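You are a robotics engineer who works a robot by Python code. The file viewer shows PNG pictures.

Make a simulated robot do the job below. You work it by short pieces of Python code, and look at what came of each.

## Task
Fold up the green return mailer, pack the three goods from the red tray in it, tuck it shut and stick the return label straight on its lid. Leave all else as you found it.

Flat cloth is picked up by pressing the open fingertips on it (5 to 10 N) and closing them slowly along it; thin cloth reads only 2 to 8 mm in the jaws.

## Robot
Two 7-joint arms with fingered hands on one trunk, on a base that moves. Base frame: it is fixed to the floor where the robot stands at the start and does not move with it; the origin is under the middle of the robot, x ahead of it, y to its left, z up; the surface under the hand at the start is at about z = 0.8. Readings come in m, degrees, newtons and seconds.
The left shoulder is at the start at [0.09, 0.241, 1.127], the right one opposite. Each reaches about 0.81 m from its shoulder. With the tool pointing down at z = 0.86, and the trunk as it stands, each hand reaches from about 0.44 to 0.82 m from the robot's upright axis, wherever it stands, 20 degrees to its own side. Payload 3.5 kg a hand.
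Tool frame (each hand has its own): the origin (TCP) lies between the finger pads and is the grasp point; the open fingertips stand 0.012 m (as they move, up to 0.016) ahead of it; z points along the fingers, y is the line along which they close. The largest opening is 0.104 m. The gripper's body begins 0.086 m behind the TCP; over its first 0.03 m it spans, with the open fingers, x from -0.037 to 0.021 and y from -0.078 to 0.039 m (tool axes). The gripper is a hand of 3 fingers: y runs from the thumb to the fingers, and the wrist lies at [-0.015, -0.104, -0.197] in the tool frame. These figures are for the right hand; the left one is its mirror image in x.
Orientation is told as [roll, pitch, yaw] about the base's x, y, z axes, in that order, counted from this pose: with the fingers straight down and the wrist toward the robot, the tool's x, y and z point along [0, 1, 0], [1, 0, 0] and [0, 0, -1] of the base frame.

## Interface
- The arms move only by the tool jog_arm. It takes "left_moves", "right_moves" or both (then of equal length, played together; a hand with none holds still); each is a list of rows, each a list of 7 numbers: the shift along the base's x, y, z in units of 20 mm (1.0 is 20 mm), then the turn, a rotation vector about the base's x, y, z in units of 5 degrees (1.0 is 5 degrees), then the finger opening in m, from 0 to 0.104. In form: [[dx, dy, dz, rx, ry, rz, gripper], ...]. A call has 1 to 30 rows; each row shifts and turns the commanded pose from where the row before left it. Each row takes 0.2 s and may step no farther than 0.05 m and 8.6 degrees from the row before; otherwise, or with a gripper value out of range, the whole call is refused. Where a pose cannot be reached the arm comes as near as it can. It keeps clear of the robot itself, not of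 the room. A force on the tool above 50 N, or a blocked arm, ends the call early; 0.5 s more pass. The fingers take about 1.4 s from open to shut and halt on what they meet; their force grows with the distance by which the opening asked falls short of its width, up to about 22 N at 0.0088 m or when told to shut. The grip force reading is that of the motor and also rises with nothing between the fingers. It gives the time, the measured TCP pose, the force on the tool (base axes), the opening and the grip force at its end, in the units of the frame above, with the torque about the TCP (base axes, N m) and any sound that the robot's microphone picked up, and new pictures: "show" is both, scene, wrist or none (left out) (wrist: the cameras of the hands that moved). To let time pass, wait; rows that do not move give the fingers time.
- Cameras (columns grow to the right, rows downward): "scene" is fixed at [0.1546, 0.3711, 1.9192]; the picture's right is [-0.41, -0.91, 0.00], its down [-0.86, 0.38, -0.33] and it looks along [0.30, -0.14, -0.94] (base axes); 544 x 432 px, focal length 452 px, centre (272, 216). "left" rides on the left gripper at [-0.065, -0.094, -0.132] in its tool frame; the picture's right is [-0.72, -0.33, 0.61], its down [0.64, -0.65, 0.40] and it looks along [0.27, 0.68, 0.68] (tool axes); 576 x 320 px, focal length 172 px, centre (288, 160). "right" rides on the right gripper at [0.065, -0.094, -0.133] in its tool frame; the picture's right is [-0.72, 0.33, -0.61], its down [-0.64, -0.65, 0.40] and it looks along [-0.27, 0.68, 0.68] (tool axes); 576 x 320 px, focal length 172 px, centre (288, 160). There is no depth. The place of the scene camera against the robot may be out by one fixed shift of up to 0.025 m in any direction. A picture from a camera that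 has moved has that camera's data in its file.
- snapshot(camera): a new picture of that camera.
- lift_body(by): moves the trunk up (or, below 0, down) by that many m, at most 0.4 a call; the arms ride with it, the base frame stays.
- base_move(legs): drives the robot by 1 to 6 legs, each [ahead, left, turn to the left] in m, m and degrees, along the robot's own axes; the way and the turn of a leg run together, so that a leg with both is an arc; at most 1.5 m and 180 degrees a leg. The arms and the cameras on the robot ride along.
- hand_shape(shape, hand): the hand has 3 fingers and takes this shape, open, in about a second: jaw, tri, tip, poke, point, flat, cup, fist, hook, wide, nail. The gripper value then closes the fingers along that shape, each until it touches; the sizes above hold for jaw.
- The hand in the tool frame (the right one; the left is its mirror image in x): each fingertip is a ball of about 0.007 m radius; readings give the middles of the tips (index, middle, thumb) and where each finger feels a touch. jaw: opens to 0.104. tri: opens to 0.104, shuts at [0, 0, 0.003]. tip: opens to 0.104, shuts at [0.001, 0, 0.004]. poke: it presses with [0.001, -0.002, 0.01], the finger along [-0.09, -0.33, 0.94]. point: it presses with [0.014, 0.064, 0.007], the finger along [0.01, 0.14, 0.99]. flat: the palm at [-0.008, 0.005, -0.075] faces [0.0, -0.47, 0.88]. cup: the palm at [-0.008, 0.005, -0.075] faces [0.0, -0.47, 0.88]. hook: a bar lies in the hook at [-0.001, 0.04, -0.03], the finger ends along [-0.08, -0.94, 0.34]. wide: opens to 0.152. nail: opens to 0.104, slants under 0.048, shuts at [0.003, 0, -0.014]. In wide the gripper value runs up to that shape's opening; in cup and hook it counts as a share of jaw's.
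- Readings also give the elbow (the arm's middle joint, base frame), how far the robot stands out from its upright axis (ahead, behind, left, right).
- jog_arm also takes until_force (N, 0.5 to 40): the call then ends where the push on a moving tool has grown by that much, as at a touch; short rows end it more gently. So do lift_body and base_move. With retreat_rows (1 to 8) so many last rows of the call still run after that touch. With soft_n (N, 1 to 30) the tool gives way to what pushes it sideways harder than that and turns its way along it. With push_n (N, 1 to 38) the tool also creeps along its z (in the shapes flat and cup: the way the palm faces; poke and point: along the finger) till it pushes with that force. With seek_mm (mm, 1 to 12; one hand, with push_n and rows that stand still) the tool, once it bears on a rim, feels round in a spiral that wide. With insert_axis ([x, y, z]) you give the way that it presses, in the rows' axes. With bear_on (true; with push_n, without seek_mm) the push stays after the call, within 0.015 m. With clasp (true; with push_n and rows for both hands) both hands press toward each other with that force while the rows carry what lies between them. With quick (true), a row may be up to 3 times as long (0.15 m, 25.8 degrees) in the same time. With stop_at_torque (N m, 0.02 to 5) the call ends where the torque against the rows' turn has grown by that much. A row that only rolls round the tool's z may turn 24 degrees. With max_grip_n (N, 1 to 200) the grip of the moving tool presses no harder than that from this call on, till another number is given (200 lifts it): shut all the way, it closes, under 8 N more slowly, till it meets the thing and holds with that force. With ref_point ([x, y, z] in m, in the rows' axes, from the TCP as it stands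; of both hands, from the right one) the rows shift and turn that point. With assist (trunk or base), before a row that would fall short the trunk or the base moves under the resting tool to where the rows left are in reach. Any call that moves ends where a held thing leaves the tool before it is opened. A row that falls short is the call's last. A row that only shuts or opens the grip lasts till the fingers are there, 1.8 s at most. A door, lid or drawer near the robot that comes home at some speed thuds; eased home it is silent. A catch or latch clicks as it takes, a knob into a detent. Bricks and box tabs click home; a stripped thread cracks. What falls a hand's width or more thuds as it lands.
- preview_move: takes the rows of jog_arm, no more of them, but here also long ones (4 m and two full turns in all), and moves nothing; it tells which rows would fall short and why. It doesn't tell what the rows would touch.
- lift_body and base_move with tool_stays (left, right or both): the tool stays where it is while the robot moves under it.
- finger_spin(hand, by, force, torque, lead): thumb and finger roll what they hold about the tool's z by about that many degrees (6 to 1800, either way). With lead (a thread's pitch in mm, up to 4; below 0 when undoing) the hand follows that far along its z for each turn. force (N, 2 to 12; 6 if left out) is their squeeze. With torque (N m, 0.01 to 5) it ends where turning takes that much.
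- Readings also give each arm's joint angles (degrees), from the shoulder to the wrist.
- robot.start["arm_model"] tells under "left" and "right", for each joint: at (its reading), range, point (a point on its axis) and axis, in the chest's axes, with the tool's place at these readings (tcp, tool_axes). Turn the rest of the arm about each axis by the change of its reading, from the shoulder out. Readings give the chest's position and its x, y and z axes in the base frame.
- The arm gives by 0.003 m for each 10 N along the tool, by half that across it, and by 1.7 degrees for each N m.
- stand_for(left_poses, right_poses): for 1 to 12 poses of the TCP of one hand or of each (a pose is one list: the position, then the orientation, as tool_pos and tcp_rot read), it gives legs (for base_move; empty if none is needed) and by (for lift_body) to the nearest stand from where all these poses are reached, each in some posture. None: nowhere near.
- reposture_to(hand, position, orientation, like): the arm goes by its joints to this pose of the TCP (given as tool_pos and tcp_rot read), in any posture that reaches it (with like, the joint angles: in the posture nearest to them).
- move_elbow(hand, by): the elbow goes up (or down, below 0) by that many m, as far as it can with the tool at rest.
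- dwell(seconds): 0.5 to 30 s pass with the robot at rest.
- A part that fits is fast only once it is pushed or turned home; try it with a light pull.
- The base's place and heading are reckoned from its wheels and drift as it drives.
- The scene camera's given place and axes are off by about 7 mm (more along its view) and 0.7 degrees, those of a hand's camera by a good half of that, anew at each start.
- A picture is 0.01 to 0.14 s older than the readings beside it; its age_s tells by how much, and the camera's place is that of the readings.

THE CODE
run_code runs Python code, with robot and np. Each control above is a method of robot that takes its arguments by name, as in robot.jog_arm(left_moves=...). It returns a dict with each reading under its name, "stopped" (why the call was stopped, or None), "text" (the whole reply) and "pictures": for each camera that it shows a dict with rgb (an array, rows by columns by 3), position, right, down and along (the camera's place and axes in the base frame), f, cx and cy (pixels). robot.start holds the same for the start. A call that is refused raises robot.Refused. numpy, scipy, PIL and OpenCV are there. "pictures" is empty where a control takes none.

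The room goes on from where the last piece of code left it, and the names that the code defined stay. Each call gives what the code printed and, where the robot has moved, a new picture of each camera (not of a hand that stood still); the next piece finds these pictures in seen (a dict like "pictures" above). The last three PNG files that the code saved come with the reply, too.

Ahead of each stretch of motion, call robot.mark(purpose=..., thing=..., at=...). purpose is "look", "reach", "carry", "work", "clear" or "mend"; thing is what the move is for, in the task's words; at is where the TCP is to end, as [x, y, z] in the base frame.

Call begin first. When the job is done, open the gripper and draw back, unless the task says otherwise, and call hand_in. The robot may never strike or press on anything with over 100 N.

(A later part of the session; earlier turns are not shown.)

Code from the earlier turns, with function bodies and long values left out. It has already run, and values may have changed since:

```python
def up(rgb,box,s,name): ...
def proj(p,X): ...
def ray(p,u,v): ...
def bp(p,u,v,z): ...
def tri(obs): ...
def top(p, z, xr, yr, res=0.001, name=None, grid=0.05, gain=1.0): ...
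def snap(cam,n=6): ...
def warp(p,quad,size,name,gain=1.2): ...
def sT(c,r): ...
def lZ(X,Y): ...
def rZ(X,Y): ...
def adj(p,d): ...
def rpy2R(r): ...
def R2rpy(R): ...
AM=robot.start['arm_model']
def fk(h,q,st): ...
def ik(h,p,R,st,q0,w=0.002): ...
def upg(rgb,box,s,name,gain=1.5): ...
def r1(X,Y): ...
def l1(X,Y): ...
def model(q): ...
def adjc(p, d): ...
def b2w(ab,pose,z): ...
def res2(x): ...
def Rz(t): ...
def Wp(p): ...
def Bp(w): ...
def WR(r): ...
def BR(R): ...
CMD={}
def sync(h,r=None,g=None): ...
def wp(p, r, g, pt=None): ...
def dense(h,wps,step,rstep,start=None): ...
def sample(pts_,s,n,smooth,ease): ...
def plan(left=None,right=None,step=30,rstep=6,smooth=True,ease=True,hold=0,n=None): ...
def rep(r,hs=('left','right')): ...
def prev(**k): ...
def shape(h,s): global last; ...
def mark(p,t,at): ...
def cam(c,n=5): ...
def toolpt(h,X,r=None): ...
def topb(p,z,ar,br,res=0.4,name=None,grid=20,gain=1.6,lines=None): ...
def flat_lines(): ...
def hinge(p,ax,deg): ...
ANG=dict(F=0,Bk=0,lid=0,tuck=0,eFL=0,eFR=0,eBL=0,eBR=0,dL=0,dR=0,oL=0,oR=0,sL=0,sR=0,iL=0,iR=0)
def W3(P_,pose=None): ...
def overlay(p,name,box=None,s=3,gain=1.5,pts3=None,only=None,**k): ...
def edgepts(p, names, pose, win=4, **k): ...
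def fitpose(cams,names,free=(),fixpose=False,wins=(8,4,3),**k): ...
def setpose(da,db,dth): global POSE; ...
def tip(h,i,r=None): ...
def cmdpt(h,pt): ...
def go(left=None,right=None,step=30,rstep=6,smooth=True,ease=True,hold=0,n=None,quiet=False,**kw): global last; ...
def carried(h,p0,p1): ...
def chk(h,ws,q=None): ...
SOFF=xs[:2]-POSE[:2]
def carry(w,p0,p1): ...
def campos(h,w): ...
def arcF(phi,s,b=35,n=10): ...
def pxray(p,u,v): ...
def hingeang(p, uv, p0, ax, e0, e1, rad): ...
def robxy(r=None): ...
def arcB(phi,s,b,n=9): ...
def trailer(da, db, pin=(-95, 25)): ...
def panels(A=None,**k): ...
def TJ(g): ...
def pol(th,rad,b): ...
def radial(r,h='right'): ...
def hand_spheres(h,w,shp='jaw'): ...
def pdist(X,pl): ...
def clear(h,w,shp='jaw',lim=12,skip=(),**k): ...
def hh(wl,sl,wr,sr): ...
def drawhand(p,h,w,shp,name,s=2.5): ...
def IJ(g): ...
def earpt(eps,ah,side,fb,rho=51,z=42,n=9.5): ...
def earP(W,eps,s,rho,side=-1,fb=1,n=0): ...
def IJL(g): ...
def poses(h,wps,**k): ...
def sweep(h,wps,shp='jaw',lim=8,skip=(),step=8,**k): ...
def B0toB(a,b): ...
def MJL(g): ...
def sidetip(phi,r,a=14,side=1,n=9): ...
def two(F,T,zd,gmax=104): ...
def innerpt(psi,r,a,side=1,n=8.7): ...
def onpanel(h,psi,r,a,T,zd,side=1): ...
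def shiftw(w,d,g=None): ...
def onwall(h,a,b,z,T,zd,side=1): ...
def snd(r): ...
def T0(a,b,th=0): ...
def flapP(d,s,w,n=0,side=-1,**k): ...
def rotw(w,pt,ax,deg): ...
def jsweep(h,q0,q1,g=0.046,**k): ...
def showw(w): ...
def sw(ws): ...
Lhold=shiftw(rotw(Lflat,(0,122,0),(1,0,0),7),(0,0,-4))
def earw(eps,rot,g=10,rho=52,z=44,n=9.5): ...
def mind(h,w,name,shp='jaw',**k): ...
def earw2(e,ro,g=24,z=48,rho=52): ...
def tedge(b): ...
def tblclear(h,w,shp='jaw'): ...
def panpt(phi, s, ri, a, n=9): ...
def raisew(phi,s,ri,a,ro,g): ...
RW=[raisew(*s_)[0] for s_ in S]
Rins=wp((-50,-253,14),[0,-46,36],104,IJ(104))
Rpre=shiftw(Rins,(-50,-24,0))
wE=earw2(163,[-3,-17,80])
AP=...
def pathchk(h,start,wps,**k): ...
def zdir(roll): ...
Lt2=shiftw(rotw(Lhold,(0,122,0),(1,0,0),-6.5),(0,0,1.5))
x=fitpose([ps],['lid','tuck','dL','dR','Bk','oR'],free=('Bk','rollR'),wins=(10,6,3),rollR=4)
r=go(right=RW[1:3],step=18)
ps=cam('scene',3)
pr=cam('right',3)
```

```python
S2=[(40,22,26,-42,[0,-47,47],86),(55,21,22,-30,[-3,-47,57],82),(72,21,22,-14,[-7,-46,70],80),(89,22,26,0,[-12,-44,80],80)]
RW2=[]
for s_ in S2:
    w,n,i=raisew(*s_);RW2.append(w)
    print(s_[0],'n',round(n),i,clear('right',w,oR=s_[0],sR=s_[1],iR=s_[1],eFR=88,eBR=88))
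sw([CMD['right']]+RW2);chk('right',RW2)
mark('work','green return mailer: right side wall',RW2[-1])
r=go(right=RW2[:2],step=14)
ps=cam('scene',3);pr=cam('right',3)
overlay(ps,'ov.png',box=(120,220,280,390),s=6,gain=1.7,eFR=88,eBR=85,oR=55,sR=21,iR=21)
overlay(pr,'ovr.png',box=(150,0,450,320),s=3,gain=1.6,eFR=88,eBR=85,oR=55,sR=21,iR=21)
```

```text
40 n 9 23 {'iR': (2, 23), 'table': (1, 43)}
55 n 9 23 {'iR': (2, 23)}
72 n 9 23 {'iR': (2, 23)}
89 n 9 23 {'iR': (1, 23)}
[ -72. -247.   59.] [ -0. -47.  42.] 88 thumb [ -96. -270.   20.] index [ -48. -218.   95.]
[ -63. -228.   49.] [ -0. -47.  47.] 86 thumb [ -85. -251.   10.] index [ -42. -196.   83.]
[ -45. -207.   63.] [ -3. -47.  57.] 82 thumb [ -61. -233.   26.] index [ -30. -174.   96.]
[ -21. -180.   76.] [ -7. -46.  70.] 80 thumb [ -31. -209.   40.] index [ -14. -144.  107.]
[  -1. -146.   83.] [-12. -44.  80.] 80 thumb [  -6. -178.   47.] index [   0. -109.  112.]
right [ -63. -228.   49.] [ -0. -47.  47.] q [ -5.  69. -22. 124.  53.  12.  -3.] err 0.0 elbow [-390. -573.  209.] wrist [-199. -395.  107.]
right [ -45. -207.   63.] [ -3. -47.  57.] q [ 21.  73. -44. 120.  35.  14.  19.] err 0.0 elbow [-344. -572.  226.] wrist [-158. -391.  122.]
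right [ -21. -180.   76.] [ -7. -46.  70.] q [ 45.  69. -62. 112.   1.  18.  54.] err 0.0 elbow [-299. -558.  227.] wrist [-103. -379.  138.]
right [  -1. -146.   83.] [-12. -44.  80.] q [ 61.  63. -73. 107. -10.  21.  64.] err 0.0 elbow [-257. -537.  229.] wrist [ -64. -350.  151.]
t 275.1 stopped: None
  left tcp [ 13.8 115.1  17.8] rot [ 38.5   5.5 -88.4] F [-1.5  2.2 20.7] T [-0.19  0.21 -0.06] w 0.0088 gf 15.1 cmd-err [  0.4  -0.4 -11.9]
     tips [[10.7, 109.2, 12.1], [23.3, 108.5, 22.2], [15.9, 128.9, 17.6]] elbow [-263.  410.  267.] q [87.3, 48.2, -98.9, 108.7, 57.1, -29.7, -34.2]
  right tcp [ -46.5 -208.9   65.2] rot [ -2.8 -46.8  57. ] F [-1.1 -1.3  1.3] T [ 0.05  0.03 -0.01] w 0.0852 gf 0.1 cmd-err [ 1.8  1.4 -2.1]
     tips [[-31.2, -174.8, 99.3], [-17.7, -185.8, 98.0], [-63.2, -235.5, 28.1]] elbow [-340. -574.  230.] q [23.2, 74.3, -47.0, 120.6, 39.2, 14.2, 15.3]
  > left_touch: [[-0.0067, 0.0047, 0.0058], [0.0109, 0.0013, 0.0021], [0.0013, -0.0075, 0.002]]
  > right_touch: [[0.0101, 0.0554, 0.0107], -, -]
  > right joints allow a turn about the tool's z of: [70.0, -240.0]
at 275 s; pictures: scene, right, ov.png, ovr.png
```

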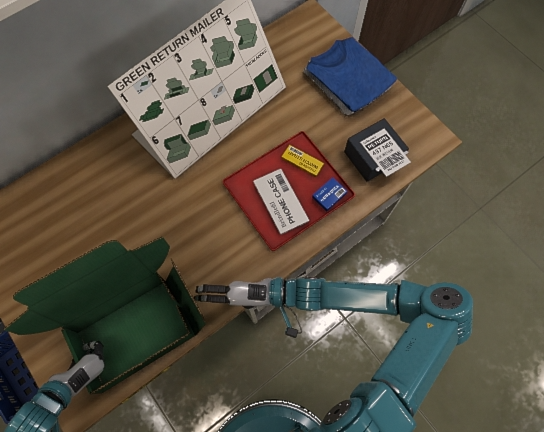

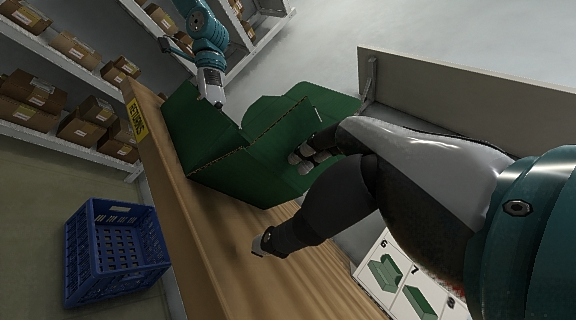

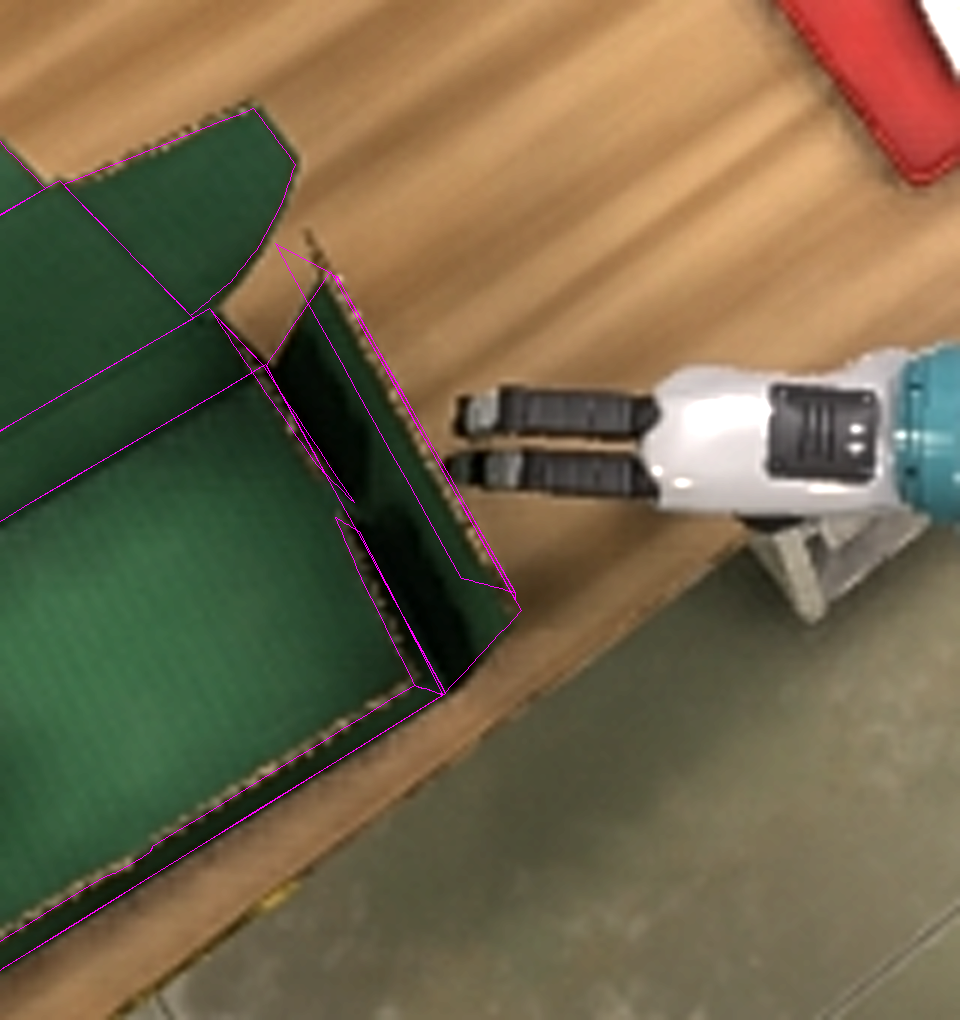

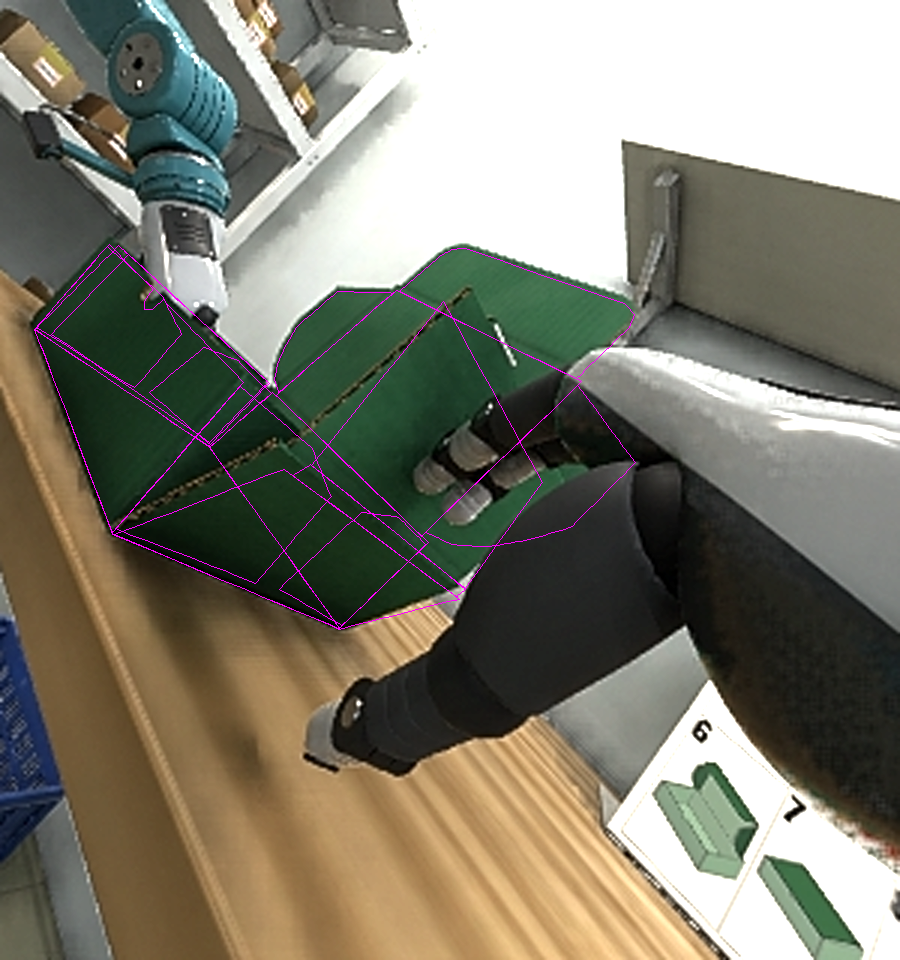

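```python
FO=[]
for psi,r_,a,T,ro in [(60,45,6,(0,-152,56),15),(85,56,12,(6,-136,56),18),(108,58,14,(9,-134,53),22),(132,58,16,(12,-134,47),26),(155,57,18,(15,-134,37),31),(176,55,20,(17,-134,29),35)]:
    w=onpanel('right',psi,r_,a,T,zdir(ro),side=-1);w=shiftw(w,(0,-1,0));FO.append(w)
sw(RW2[2:]+FO)
chk('right',poses('right',RW2[2:]+FO,step=30,rstep=6))
m,_=plan(right=RW2[2:]+FO,step=16)
print(len(m['right_moves']),robot.preview_move(**m)['text'])
print(AM['right']['range'])
```

```text
[ -21. -180.   76.] [ -7. -46.  70.] 80 thumb [ -31. -209.   40.] index [ -14. -144.  107.]
[  -1. -146.   83.] [-12. -44.  80.] 80 thumb [  -6. -178.   47.] index [   0. -109.  112.]
[   2. -120.   90.] [-19. -42.  85.] 79 thumb [  -0. -153.   57.] index [  1. -81. 117.]
[   8. -100.   82.] [-20. -30.  86.] 74 thumb [   6. -137.   57.] index [  7. -58. 100.]
[ 10. -96.  68.] [-23. -17.  86.] 68 thumb [   9. -135.   54.] index [  9. -54.  75.]
[ 12. -99.  53.] [-26.  -4.  87.] 57 thumb [  12. -135.   47.] index [ 11. -63.  50.]
[  15. -107.   39.] [-31.   3.  87.] 40 thumb [  15. -134.   37.] index [ 13. -79.  31.]
[  17. -117.   31.] [-35.   4.  85.] 20 thumb [  17. -134.   29.] index [  15. -100.   23.]
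right [ -37. -201.   68.] [ -4. -47.  61.] q [ 35.  74. -57. 118.  30.  16.  25.] err 0.0 elbow [-325. -570.  235.] wrist [-141. -390.  127.]
right [ -28. -189.   73.] [ -6. -46.  67.] q [ 47.  72. -66. 115.  18.  17.  38.] err 0.0 elbow [-305. -564.  238.] wrist [-118. -384.  134.]
right [ -14. -171.   78.] [ -9. -45.  73.] q [ 59.  69. -76. 111.   9.  20.  47.] err 0.0 elbow [-278. -553.  241.] wrist [ -90. -371.  142.]
right [  -1. -144.   83.] [-13. -44.  81.] q [ 69.  63. -84. 107.   3.  20.  53.] err 0.0 elbow [-248. -537.  244.] wrist [ -64. -347.  152.]
right [   2. -117.   90.] [-19. -40.  85.] q [ 74.  60. -87. 110.  -1.  12.  53.] err 0.0 elbow [-231. -526.  249.] wrist [ -66. -315.  167.]
right [   6. -103.   85.] [-20. -34.  85.] q [  88.   57. -102.  111.   -2.    5.   57.] err 0.0 elbow [-205. -512.  280.] wrist [ -62. -291.  185.]
right [  9. -98.  78.] [-21. -27.  86.] q [ 101.   52. -115.  112.    0.    0.   59.] err 0.0 elbow [-184. -496.  315.] wrist [ -61. -272.  201.]
right [ 10. -96.  72.] [-22. -20.  86.] q [ 111.   47. -126.  113.    3.   -4.   60.] err 0.0 elbow [-167. -474.  349.] wrist [ -61. -254.  213.]
right [ 11. -96.  64.] [-24. -13.  87.] q [ 118.   40. -133.  113.    7.   -8.   60.] err 0.0 elbow [-155. -449.  380.] wrist [ -63. -237.  222.]
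right [ 12. -98.  57.] [-25.  -7.  87.] q [ 123.   34. -139.  113.   10.  -12.   61.] err 0.0 elbow [-146. -421.  404.] wrist [ -66. -220.  227.]
right [  13. -101.   48.] [-28.  -2.  87.] q [ 125.   29. -142.  114.   12.  -16.   60.] err 0.0 elbow [-140. -399.  417.] wrist [ -71. -207.  226.]
right [  15. -107.   39.] [-31.   2.  87.] q [ 126.   26. -144.  115.   12.  -21.   59.] err 0.0 elbow [-137. -384.  422.] wrist [ -79. -199.  220.]
right [  16. -112.   34.] [-33.   3.  86.] q [ 124.   26. -144.  116.   11.  -25.   58.] err 0.0 elbow [-135. -385.  416.] wrist [ -86. -199.  213.]
right [  17. -117.   31.] [-35.   4.  85.] q [ 124.   26. -144.  117.    9.  -28.   58.] err 0.0 elbow [-134. -386.  412.] wrist [ -92. -200.  208.]
16 every row is in reach
right fingertips at the last pose, as now bent (base frame): [[0.423, 0.567, 0.82], [0.437, 0.566, 0.83], [0.433, 0.469, 0.832]]
[[-66.0, 170.0], [-23.0, 147.0], [-147.0, 147.0], [2.0, 144.0], [-164.0, 164.0], [-115.0, 115.0], [-172.0, 172.0]]
at 275 s; pictures: scene
```

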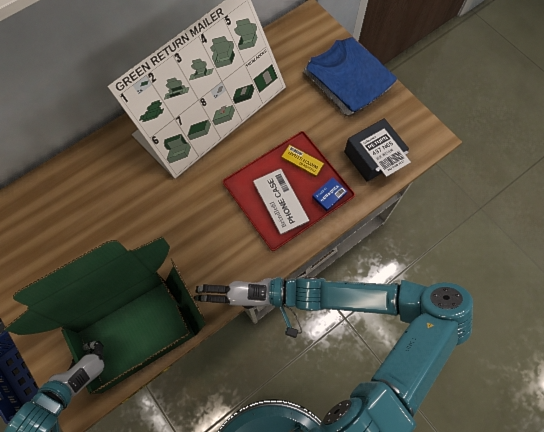

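```python
mark('work','green return mailer: right inner wall',FO[2])
r=go(right=RW2[2:]+FO[:3],step=15,rstep=5)
ps=cam('scene',3);pr=cam('right',3)
K=dict(eFR=90,eBR=90,oR=90,sR=54,iR=54)
overlay(ps,'ov.png',box=(100,220,260,390),s=6,gain=1.7,**K)
overlay(pr,'ovr.png',box=(150,0,450,320),s=3,gain=1.8,**K)
```

```text
t 278.3 stopped: None
  left tcp [ 13.9 115.1  17.8] rot [ 38.4   5.5 -88.2] F [-0.9  2.2 21.1] T [-0.23  0.23 -0.05] w 0.0088 gf 14.9 cmd-err [  0.3  -0.4 -11.9]
     tips [[10.8, 109.1, 12.1], [23.4, 108.6, 22.1], [15.9, 128.9, 17.6]] elbow [-264.  410.  269.] q [87.3, 48.1, -98.8, 108.7, 57.0, -29.8, -34.1]
  right tcp [  9.5 -97.9  69.6] rot [-22.5 -16.6  86.2] F [ 0.4 -0.1  2.3] T [ 0.07 -0.    0.  ] w 0.0647 gf 0.1 cmd-err [ 0.7  2.  -1.5]
     tips [[8.3, -57.1, 75.3], [23.3, -61.6, 81.7], [8.1, -133.1, 56.3]] elbow [-160. -461.  367.] q [116.1, 43.3, -131.1, 113.3, 0.8, -6.1, 65.6]
  > left_touch: [[-0.006, 0.0044, 0.0064], [0.0116, 0.0006, 0.0012], [0.0011, -0.0082, 0.0016]]
  > right_touch: [[0.0092, 0.0399, 0.0093], -, -]
  > right joints allow a turn about the tool's z of: [160.0, -270.0]
at 278 s; pictures: scene, right, ov.png, ovr.png
```

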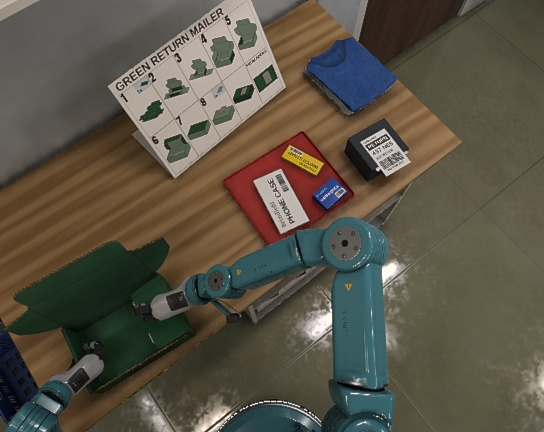

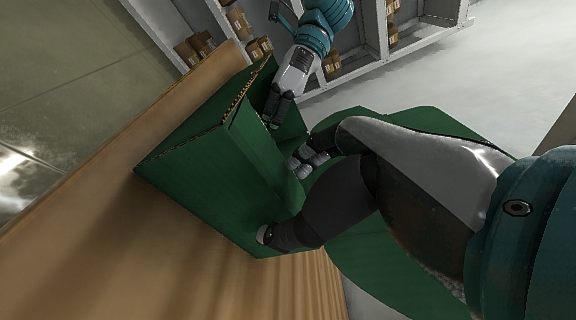

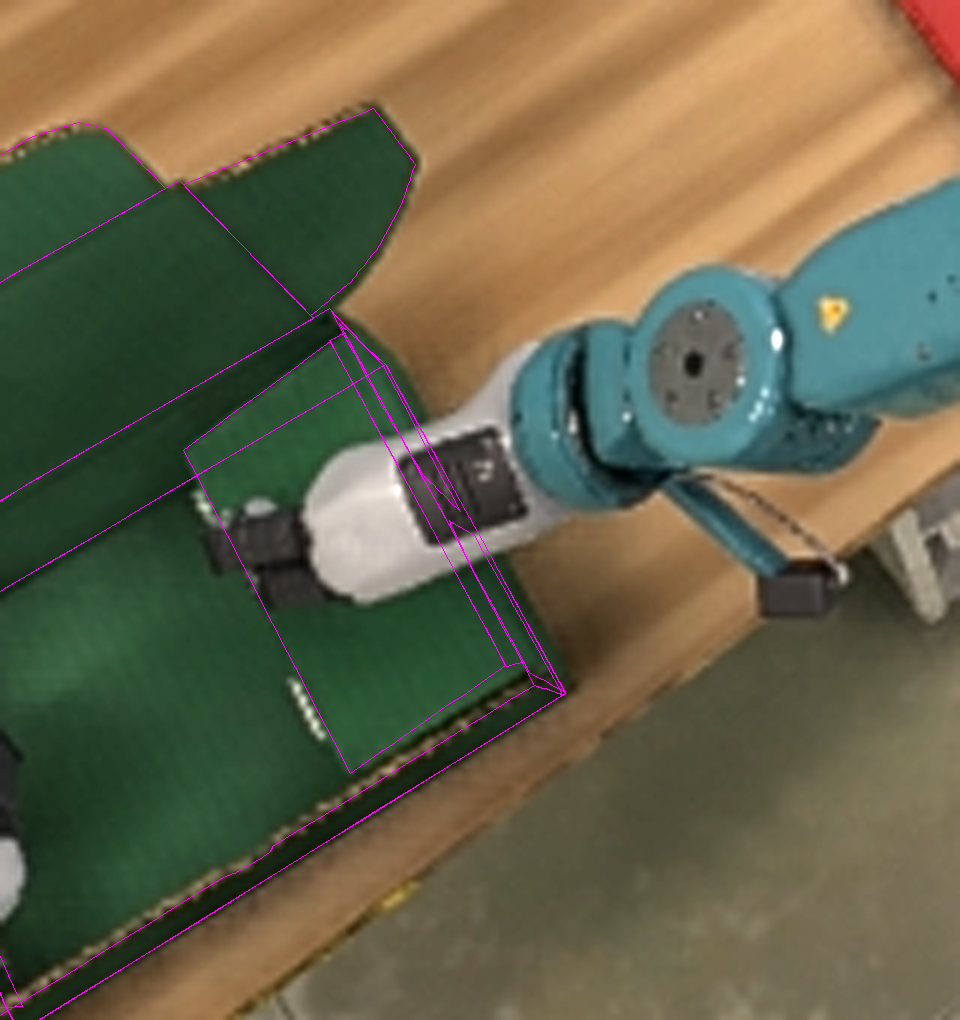

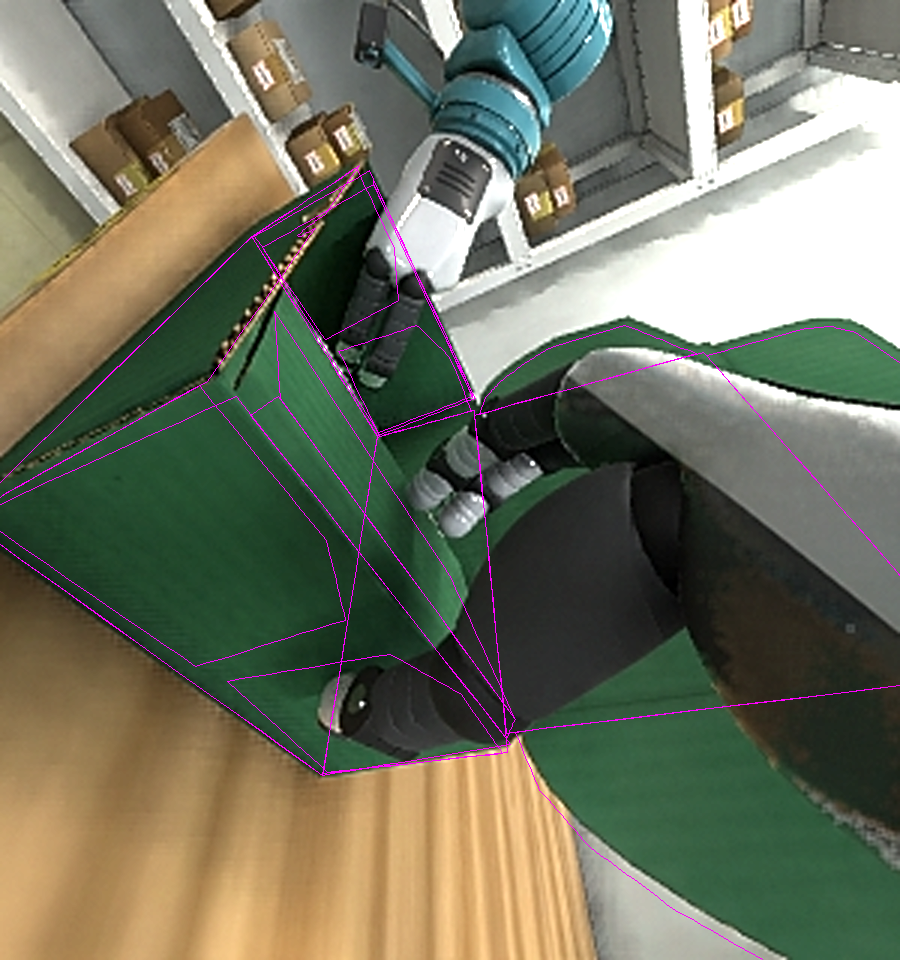

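```python
Rsq=wp((18,-118,26),[-38,-1,89],0)
print(clear('right',Rsq,oR=90,sR=90,iR=90,eFR=90,eBR=90));sw([Rsq])
mark('work','green return mailer: right inner wall',Rsq)
r=go(right=FO[3:],step=12,rstep=4,max_grip_n=200)
r=go(right=[Rsq],n=3,hold=3)
ps=cam('scene',3);pr=cam('right',3);pl=cam('left',3)
K=dict(eFR=90,eBR=90,oR=90,sR=90,iR=90)
overlay(ps,'ov.png',box=(100,220,260,390),s=6,gain=1.7,**K)
overlay(pr,'ovr.png',box=(150,0,450,320),s=3,gain=2.2,**K)
```

```text
{'base': (9, 23), 'eFR': (4, 13), 'eBR': (-3, 43), 'oR': (-4, 43), 'sR': (-1, 13), 'iR': (-8, 32)}
[  18. -118.   26.] [-38.  -1.  89.] 0 thumb [  20. -125.   24.] index [  16. -110.   20.]
t 280.6 stopped: None
  left tcp [ 13.8 115.1  17.8] rot [ 38.4   5.5 -88.2] F [ 0.7  0.4 20.9] T [-0.2   0.21 -0.01] w 0.0088 gf 15.1 cmd-err [  0.4  -0.4 -11.9]
     tips [[10.7, 109.1, 12.1], [23.3, 108.6, 22.1], [15.8, 128.9, 17.6]] elbow [-261.  409.  273.] q [87.5, 48.2, -98.7, 108.9, 57.1, -30.0, -34.0]
  right tcp [  14.8 -116.4   33. ] rot [-35.3   4.   85.1] F [-0.3  3.1  5.6] T [ 0.13 -0.03  0.04] w 0.0271 gf 18.9 cmd-err [ 1.8 -0.4 -2.4]
     tips [[12.4, -97.9, 26.1], [26.4, -99.3, 36.3], [14.1, -131.5, 33.0]] elbow [-134. -384.  419.] q [125.3, 25.7, -145.2, 117.8, 8.3, -28.2, 60.6]
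  > left_touch: [[-0.0068, 0.0037, 0.0062], [0.0106, 0.0013, 0.0023], [0.0007, -0.0084, 0.0018]]
  > right_touch: [[0.0071, 0.0148, 0.0041], [-0.0099, 0.0132, 0.0038], [-0.0002, -0.0094, 0.0009]]
  > right joints allow a turn about the tool's z of: [160.0, -10.0]
t 282.3 stopped: None
  left tcp [ 13.8 115.2  17.8] rot [ 38.4   5.6 -88.2] F [ 0.7  1.9 19.4] T [-0.16  0.21 -0.04] w 0.0088 gf 14.1 cmd-err [  0.4  -0.5 -11.9]
     tips [[10.7, 109.3, 12.1], [23.3, 108.7, 22.1], [15.8, 129.0, 17.6]] elbow [-263.  409.  271.] q [86.9, 47.9, -99.0, 108.0, 57.0, -29.4, -34.3]
  right tcp [  14.8 -118.6   30.7] rot [-38.4  -0.8  88.6] F [-3.5 -4.9 13.2] T [-0.03  0.03 -0.04] w 0.0188 gf 22.1 cmd-err [ 3.2  0.6 -4.7]
     tips [[12.6, -107.1, 26.0], [25.3, -107.6, 35.6], [14.3, -130.1, 31.0]] elbow [-142. -428.  375.] q [116.4, 35.5, -138.6, 117.5, -0.6, -27.2, 54.2]
  > left_mean force: [0.53, 1.89, 19.0]
  > left_touch: [[-0.0065, 0.0042, 0.006], [0.0116, 0.001, 0.0025], [0.0005, -0.0077, 0.0011]]
  > right_mean force: [-3.0, -4.53, 12.28]
  > right_touch: [[0.0044, 0.0066, 0.002], [-0.0108, 0.0065, 0.0016], [-0.0002, -0.0064, -0.0003]]
  > right joints allow a turn about the tool's z of: [180.0, -20.0]
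at 282 s; pictures: scene, right, ov.png, ovr.png
```

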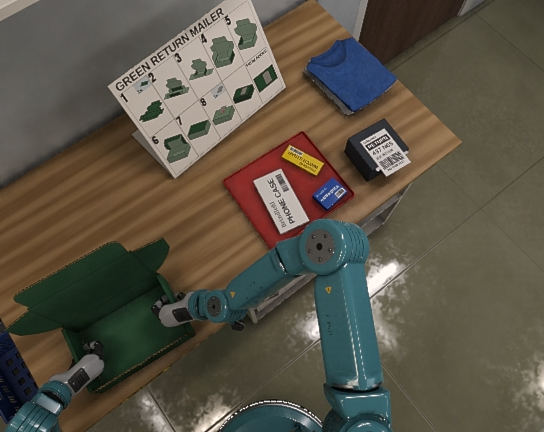

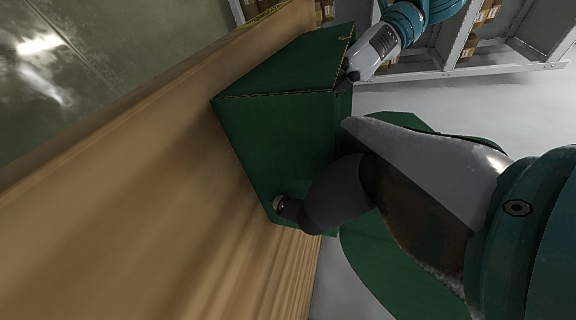

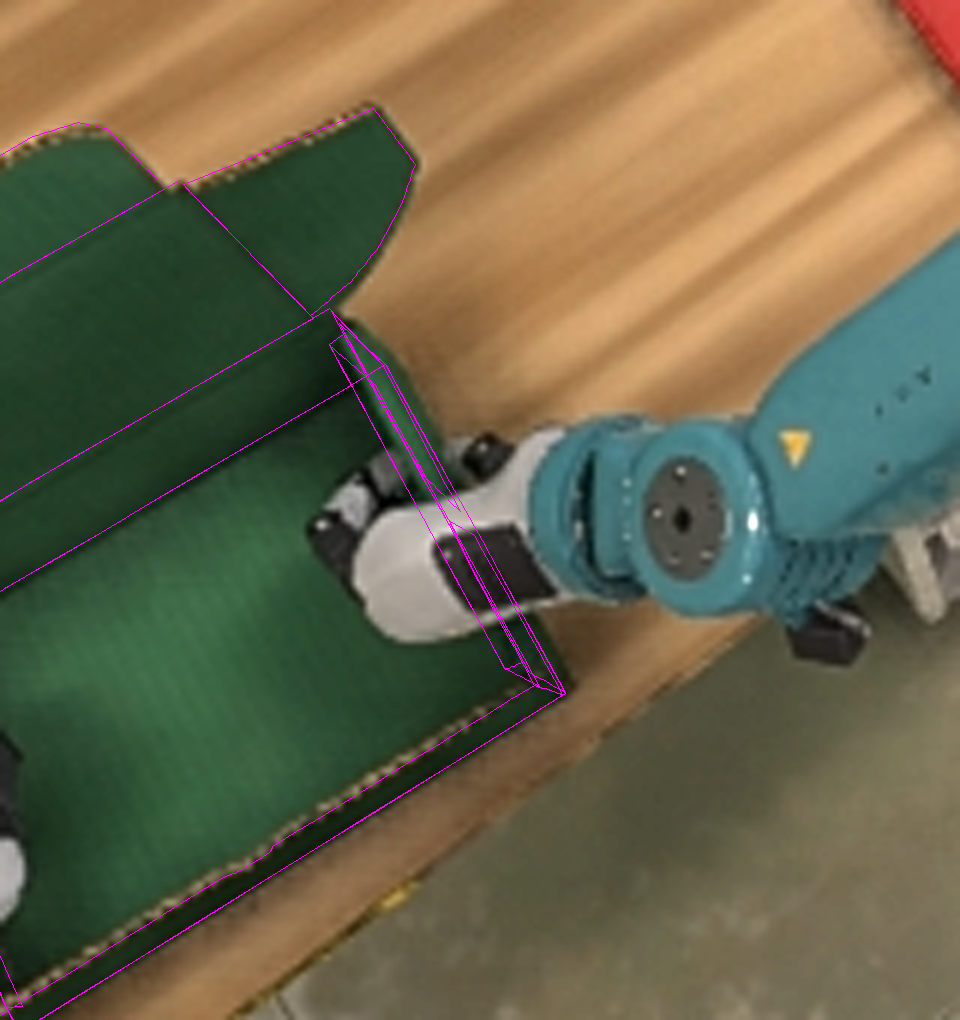

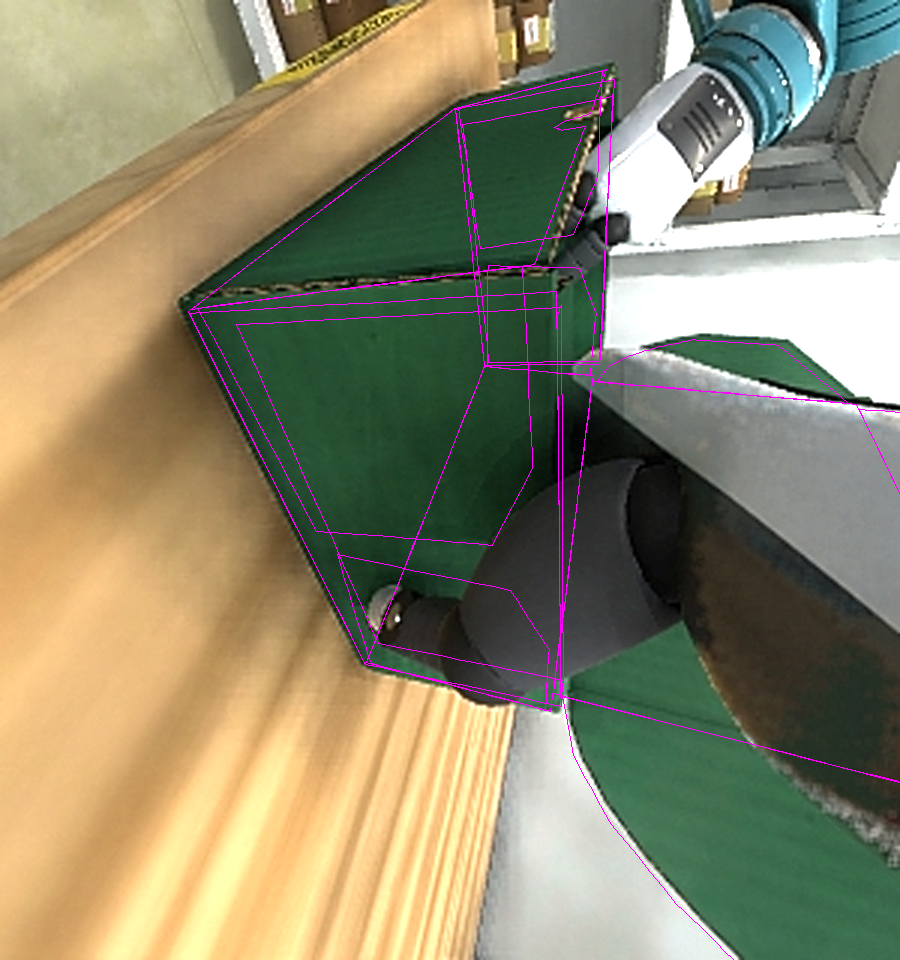

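```python
Rs1=wp((18,-119.5,23),[-38,-1,89],0)
Rs2=wp((18,-119.5,8),[-38,-1,89],0)
mark('work','green return mailer: right tabs into their slots',Rs2)
r=go(right=[Rs1],n=3,hold=1,max_grip_n=6,quiet=None)
r=go(right=[Rs1],n=1,hold=4,max_grip_n=200,quiet=None)
```

```text
t 283.6 stopped: None
  right tcp [  16.9 -119.8   24.1] rot [-38.   -0.7  88.7] F [-0.5 -0.5  2.9] T [0.   0.01 0.  ] w 0.0141 gf 6.4 cmd-err [ 1.1  0.3 -1.1]
     tips [[14.5, -109.0, 18.0], [27.8, -108.4, 28.6], [17.9, -130.3, 22.3]] elbow [-144. -437.  357.] q [113.6, 38.0, -134.9, 117.3, 3.9, -27.0, 46.7]
  > left_touch: [[-0.0073, 0.0046, 0.0055], [0.0111, 0.0009, 0.0023], [0.0011, -0.0086, 0.0018]]
  > right_touch: [[0.005, 0.0057, 0.0033], [-0.0112, 0.0061, 0.0026], [0.0008, -0.0051, 0.0018]]
  > right joints allow a turn about the tool's z of: [180.0, -20.0]
t 284.7 stopped: None
  right tcp [  17.3 -120.5   24.9] rot [-38.   -0.6  88.7] F [-1.1 -2.   1.9] T [-0.01  0.03 -0.03] w 0.0101 gf 22.3 cmd-err [ 0.7  1.  -1.9]
     tips [[15.9, -111.6, 20.6], [27.8, -110.3, 29.4], [18.7, -129.4, 23.0]] elbow [-142. -440.  362.] q [113.7, 38.0, -135.0, 117.3, 4.1, -27.0, 46.7]
  > left_mean force: [-0.89, 1.19, 20.08]
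  > left_touch: [[-0.0069, 0.0041, 0.0063], [0.0111, 0.0016, 0.0022], [0.0009, -0.0084, 0.0016]]
  > right_mean force: [-0.57, -0.92, 3.12]
  > right_touch: [[0.0047, 0.0045, 0.0035], [-0.0112, 0.0049, 0.0033], [0.0003, -0.0044, 0.0021]]
  > right joints allow a turn about the tool's z of: [180.0, -20.0]
at 285 s; pictures: scene, right
```

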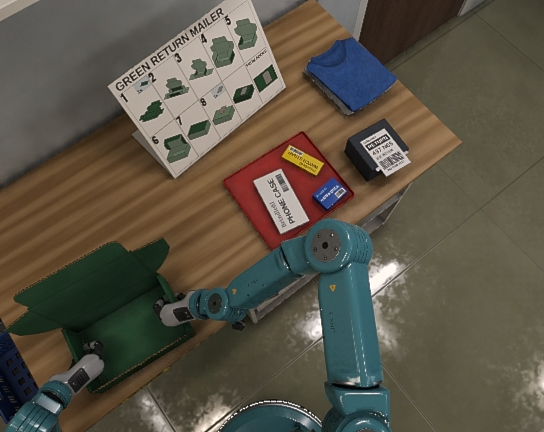

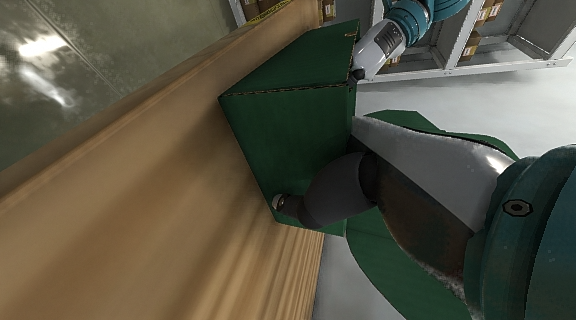

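```python
Rs2=wp((18,-120.5,8),[-38,-1,89],0)
r=go(right=[Rs2],n=5,hold=2,quiet=None)
```

```text
t 286.2 stopped: None
  right tcp [  17.1 -119.9   22.1] rot [-37.8  -0.9  88.4] F [-1.9 -2.9 28.9] T [-0.06  0.66 -0.21] w 0.01 gf 21.8 cmd-err [  0.9  -0.6 -14.1]
     tips [[14.1, -110.8, 17.4], [26.8, -109.9, 27.6], [19.2, -129.3, 22.5]] elbow [-145. -443.  348.] q [110.8, 39.2, -132.1, 116.6, 6.4, -27.0, 42.7]
  > left_mean force: [2.24, 1.21, 19.03]
  > left_touch: [[-0.0068, 0.0037, 0.0059], [0.0112, 0.0011, 0.0023], [0.001, -0.008, 0.0023]]
  > right_mean force: [-2.1, -3.28, 28.97]
  > right_touch: [[0.0057, 0.004, 0.0034], [-0.0107, 0.0047, 0.0022], [-0.0022, -0.0048, 0.0005]]
  > right joints allow a turn about the tool's z of: [180.0, -20.0]
  > heard: click, click
at 286 s; pictures: scene, right
```

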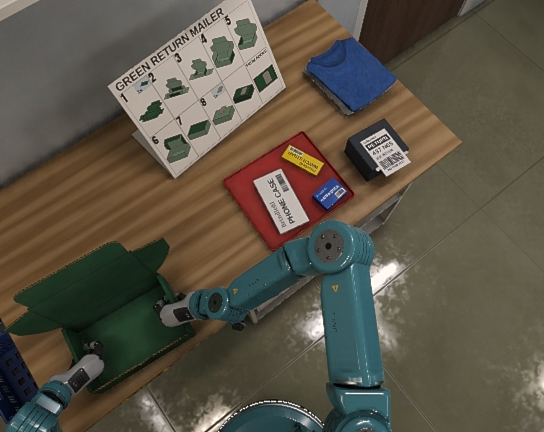

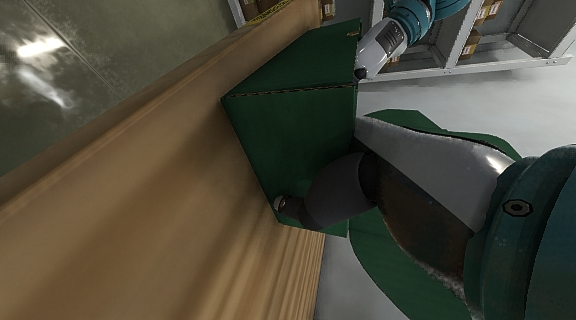

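```python
ANG.update(eFR=90,eBR=90,oR=90,sR=90,iR=90)
ps=cam('scene',3)
x=fitpose([ps],['lid','tuck','dL','dR','Bk','oR','F'],free=('Bk','F'),wins=(6,4,3))
def flapw(h,d,ro,g=20,s=246,w=47,side=1,**k):
    nm='dL' if side>0 else 'dR';pt=IJL(g) if h=='left' else IJ(g);n=-26.
    for _ in range(8):
        W_=wp(flapP(d,s,w,n,side,**k),ro,g,pt);dd,i=mind(h,W_,nm,**{nm:d},**k);n+=dd*0.85
    return W_
FL=[(0,[8,-45,-86],{}),(45,[4,-45,-80],{}),(90,[0,-45,-68],{}),(130,[0,-48,-52],{'lid':-2}),(155,[0,-50,-42],{'lid':-4}),(172,[0,-52,-35],{'lid':-5})]
FLW=[flapw('left',d,ro,**k) for d,ro,k in FL]
def swl(ws):
    for w in ws:
        g=w[2]*1000
        print(np.round(Bp(w[0])),np.round(BR(w[1])),round(g),'thumb',np.round(Bp(w[0]+w[1]@np.array(TJ(g))/1000)),'index',np.round(Bp(w[0]+w[1]@np.array(IJL(g))/1000)),'middle',np.round(Bp(w[0]+w[1]@np.array(MJL(g))/1000)))
swl(FLW)
for (d,ro,k),w in zip(FL,FLW): print(d,clear('left',w,dL=d,**k),hh(w,'jaw',CMD['right'],'jaw'))
chk('left',FLW)
swl([CMD['left']])
```

```text
n [90] rms 0.67 shift [ 4.3 -3.1] turn 0.48 {'Bk': np.float64(85.8), 'F': np.float64(91.8)}
[119. 174. 157.] [  8. -45. -86.] 20 thumb [119. 184. 143.] index [115. 158. 167.] middle [131. 160. 168.]
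[ 72. 167. 162.] [  4. -45. -80.] 20 thumb [ 71. 177. 147.] index [ 69. 151. 171.] middle [ 86. 155. 172.]
[ 49. 136. 164.] [  0. -45. -68.] 20 thumb [ 45. 146. 149.] index [ 49. 120. 173.] middle [ 65. 126. 173.]
[ 53. 103. 163.] [ -0. -48. -52.] 20 thumb [ 47. 111. 148.] index [ 57.  88. 174.] middle [ 70.  99. 174.]
[ 63.  88. 162.] [ -0. -50. -42.] 20 thumb [ 57.  94. 147.] index [ 70.  74. 173.] middle [ 81.  87. 173.]
[ 73.  79. 160.] [  0. -52. -35.] 20 thumb [ 66.  84. 145.] index [ 81.  67. 172.] middle [ 91.  81. 172.]
0 {'dL': (0, 18)} 281
45 {'dL': (0, 20)} 259
90 {'dL': (0, 23)} 226
130 {'dL': (0, 32)} 201
155 {'dL': (0, 32)} 194
172 {'lid': (4, 32), 'dL': (0, 32)} 190
left [119. 174. 157.] [  8. -45. -86.] q [  87.   19.  -53.   11.  137.  -91. -104.] err 6.4 elbow [-180.  287.  275.] wrist [ 78. 382. 226.]
left [ 72. 167. 162.] [  4. -45. -80.] q [ 74.  37. -51.  54. 141. -74. -87.] err 0.0 elbow [-243.  369.  225.] wrist [ 37. 378. 228.]
left [ 49. 136. 164.] [  0. -45. -68.] q [ 66.  46. -52.  81. 139. -51. -75.] err 0.0 elbow [-289.  405.  212.] wrist [-17. 339. 229.]
left [ 53. 103. 163.] [ -0. -48. -52.] q [ 61.  51. -56. 100. 128. -20. -62.] err 0.0 elbow [-313.  419.  207.] wrist [-69. 283. 218.]
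left [ 63.  88. 162.] [ -0. -50. -42.] q [ 52.  45. -47. 106.  72. -15. -12.] err 0.0 elbow [-319.  399.  168.] wrist [-89. 245. 209.]
left [ 73.  79. 160.] [  0. -52. -35.] q [ 42.  36. -36. 109.  44. -21.   5.] err 0.0 elbow [-326.  362.  123.] wrist [-98. 218. 199.]
[ 14. 115.   6.] [ 38.   6. -89.] 0 thumb [ 16. 122.   4.] index [ 12. 108.  -1.] middle [ 26. 107.   9.]
at 286 s; pictures: none, as the robot has not moved
```

```python
POSE=np.r_[x[:2]-SOFF,x[2]];ANG.update(Bk=85.5,F=89)
FL=[(0,[0,-28,-68],{}),(45,[0,-30,-66],{}),(90,[0,-35,-60],{}),(130,[0,-43,-50],{'lid':-2}),(155,[0,-49,-42],{'lid':-4}),(172,[0,-52,-35],{'lid':-5})]
G=30
FLW=[flapw('left',d,ro,g=G,**k) for d,ro,k in FL]
swl(FLW)
for (d,ro,k),w in zip(FL,FLW): print(d,clear('left',w,dL=d,**k))
c=CMD['left']
L1=[shiftw(c,(0,0,13),32)]
L2=[wp((-8,116,70),[33,0,-86],34),wp((-5,140,125),[22,-8,-80],32),wp((50,205,160),[8,-20,-73],G),wp((112,212,168),[0,-27,-69],G),shiftw(FLW[0],(14,12,2)),shiftw(FLW[0],(8,0,0))]
swl(L1+L2)
pathchk('left',L1[0],L2)
chk('left',L1+L2+FLW)
m,_=plan(left=L1+L2+FLW);print(len(m['left_moves']),robot.preview_move(**m)['text'])
```

```text
[102. 180. 160.] [  0. -28. -68.] 30 thumb [ 95. 197. 147.] index [105. 158. 168.] middle [121. 164. 167.]
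[ 63. 174. 163.] [ -0. -30. -66.] 30 thumb [ 56. 191. 149.] index [ 66. 153. 171.] middle [ 82. 159. 170.]
[ 39. 141. 163.] [  0. -35. -60.] 30 thumb [ 31. 155. 147.] index [ 44. 120. 173.] middle [ 59. 128. 172.]
[ 45. 106. 161.] [ -0. -43. -50.] 30 thumb [ 36. 117. 143.] index [ 53.  88. 173.] middle [ 66.  99. 173.]
[ 56.  91. 158.] [ -0. -49. -42.] 30 thumb [ 47.  99. 139.] index [ 65.  74. 173.] middle [ 77.  87. 173.]
[ 66.  81. 156.] [  0. -52. -35.] 30 thumb [ 57.  88. 137.] index [ 76.  67. 172.] middle [ 86.  81. 172.]
0 {'dL': (0, 18)}
45 {'dL': (0, 20)}
90 {'dL': (0, 23)}
130 {'dL': (0, 32)}
155 {'dL': (0, 32)}
172 {'lid': (4, 32), 'dL': (0, 32)}
[ 10. 117.  19.] [ 38.   6. -89.] 32 thumb [ 12. 140.  19.] index [ 8. 94. 10.] middle [22. 93. 20.]
[ -8. 116.  70.] [ 33.   0. -86.] 34 thumb [ -8. 141.  67.] index [-9. 91. 64.] middle [ 5. 92. 73.]
[ -5. 140. 125.] [ 22.  -8. -80.] 32 thumb [ -8. 163. 119.] index [ -5. 116. 123.] middle [ 11. 119. 129.]
[ 50. 205. 160.] [  8. -20. -73.] 30 thumb [ 45. 224. 150.] index [ 51. 182. 164.] middle [ 67. 187. 165.]
[112. 212. 168.] [  0. -27. -69.] 30 thumb [105. 229. 155.] index [114. 190. 175.] middle [130. 196. 175.]
[116. 192. 162.] [  0. -28. -68.] 30 thumb [109. 209. 149.] index [119. 170. 170.] middle [135. 176. 169.]
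[110. 180. 160.] [  0. -28. -68.] 30 thumb [103. 197. 147.] index [113. 158. 168.] middle [129. 164. 167.]
table ((7, 23), [8.0, 116.0, 23.0])
{'base': (4, 23, [8.0, 116.0, 23.0]), 'eFL': (6, 13, [8.0, 116.0, 23.0]), 'oL': (2, 13, [8.0, 116.0, 23.0]), 'sL': (-3, 13, [8.0, 116.0, 23.0]), 'iL': (-3, 13, [8.0, 116.0, 23.0]), 'dL': (1, 21, [93.0, 212.0, 167.0])}
left [ 10. 117.  19.] [ 38.   6. -89.] q [ 88.  48. -99. 108.  59. -30. -35.] err 0.0 elbow [-266.  413.  272.] wrist [-101.  201.  194.]
left [ -8. 116.  70.] [ 33.   0. -86.] q [ 93.  52. -96. 114.  70. -33. -34.] err 0.0 elbow [-281.  429.  295.] wrist [-110.  214.  244.]
left [ -5. 140. 125.] [ 22.  -8. -80.] q [ 94.  57. -87. 109.  97. -40. -44.] err 0.0 elbow [-297.  442.  307.] wrist [-86. 257. 297.]
left [ 50. 205. 160.] [  8. -20. -73.] q [ 88.  52. -73.  79. 127. -57. -67.] err 0.0 elbow [-281.  428.  290.] wrist [-10. 360. 310.]
left [112. 212. 168.] [  0. -27. -69.] q [ 90.  35. -69.  43. 134. -72. -77.] err 0.0 elbow [-218.  363.  288.] wrist [ 61. 388. 296.]
left [116. 192. 162.] [  0. -28. -68.] q [ 89.  35. -69.  46. 134. -68. -75.] err 0.0 elbow [-219.  362.  281.] wrist [ 61. 369. 288.]
left [110. 180. 160.] [  0. -28. -68.] q [ 88.  36. -69.  52. 134. -65. -73.] err 0.0 elbow [-224.  369.  277.] wrist [ 55. 357. 286.]
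left [102. 180. 160.] [  0. -28. -68.] q [ 87.  38. -69.  56. 134. -63. -72.] err 0.0 elbow [-232.  378.  276.] wrist [ 47. 357. 286.]
left [ 63. 174. 163.] [ -0. -30. -66.] q [ 83.  49. -69.  75. 134. -53. -66.] err 0.0 elbow [-272.  417.  269.] wrist [  0. 353. 281.]
left [ 39. 141. 163.] [  0. -35. -60.] q [ 79.  55. -70.  93. 132. -35. -59.] err 0.0 elbow [-301.  437.  262.] wrist [-47. 320. 264.]
left [ 45. 106. 161.] [ -0. -43. -50.] q [ 75.  55. -73. 103. 122. -13. -49.] err 0.0 elbow [-308.  437.  249.] wrist [-79. 277. 234.]
left [ 56.  91. 158.] [ -0. -49. -42.] q [ 80.  54. -86. 107. 129.   8. -54.] err 0.0 elbow [-298.  434.  258.] wrist [-95. 247. 209.]
left [ 66.  81. 156.] [  0. -52. -35.] q [ 82.  51. -91. 109. 137.  22. -61.] err 0.0 elbow [-285.  425.  258.] wrist [-105.  220.  195.]
21 every row is in reach
left fingertips at the last pose, as now bent (base frame): [[0.456, 0.716, 0.96], [0.463, 0.73, 0.961], [0.449, 0.726, 0.944]]
at 286 s; pictures: scene
```

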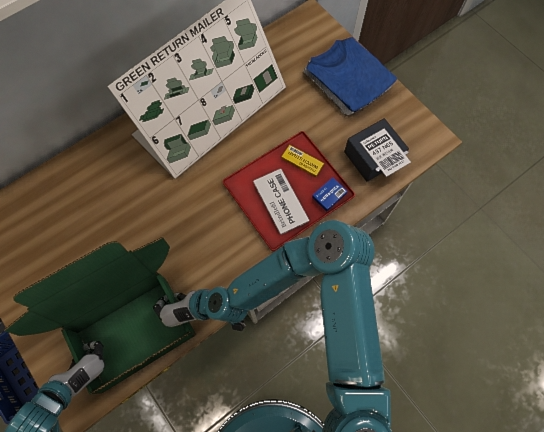

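```python
L2=[wp((-8,116,70),[33,0,-86],34),wp((-5,140,125),[22,-8,-80],32),wp((50,217,160),[8,-20,-73],G),wp((114,226,167),[0,-27,-69],G),shiftw(FLW[0],(18,14,2)),shiftw(FLW[0],(9,0,0))]
pathchk('left',L2[0],L2[1:])
mark('reach','green return mailer: left dust flap',L2[-1])
r=go(left=L1,n=3,quiet=True)
r=go(left=L2,step=32)
ps=cam('scene',3);pl=cam('left',3)
x=fitpose([ps],['lid','tuck','dL','dR','Bk','oR','oL','F'],free=('Bk','F'),wins=(6,4,3))
overlay(ps,'ov.png',box=(0,200,260,432),s=4,gain=1.7)
overlay(pl,'ovl.png',s=2,gain=1.8)
```

```text
table ((61, 23), [-8.0, 117.0, 75.0])
{'sL': (7, 23, [-8.0, 120.0, 86.0]), 'iL': (7, 23, [-8.0, 120.0, 86.0]), 'dL': (9, 18, [111.0, 180.0, 160.0])}
t 290.8 stopped: None
  left tcp [109.7 180.  161.9] rot [  0.1 -27.9 -68.4] F [ 0.9  0.4 -0.6] T [ 0.02  0.01 -0.03] w 0.0318 gf 0.0 cmd-err [ 1.6  0.2 -1.5]
     tips [[111.7, 157.9, 169.0], [128.2, 163.8, 169.1], [102.9, 197.5, 148.7]] elbow [-224.  374.  284.] q [90.6, 37.5, -75.2, 53.0, 138.9, -63.0, -74.5]
  right tcp [  11.2 -119.3   20.6] rot [-37.6  -1.   87.9] F [-3.5 -2.4 28. ] T [-0.08  0.69 -0.21] w 0.01 gf 22.2 cmd-err [  0.9   0.6 -12.6]
     tips [[8.2, -110.2, 16.0], [20.9, -109.4, 26.1], [13.2, -128.8, 21.0]] elbow [-152. -440.  351.] q [111.3, 39.2, -132.3, 116.9, 6.8, -27.0, 42.6]
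  > right_touch: [[0.0064, 0.0037, 0.0029], [-0.0111, 0.0048, 0.002], [-0.0011, -0.0057, 0.0003]]
  > left joints allow a turn about the tool's z of: [20.0, -40.0]
n [118] rms 1.04 shift [-2.7  1.4] turn -0.16 {'Bk': np.float64(85.4), 'F': np.float64(87.6)}
at 291 s; pictures: scene, left, ov.png, ovl.png
```

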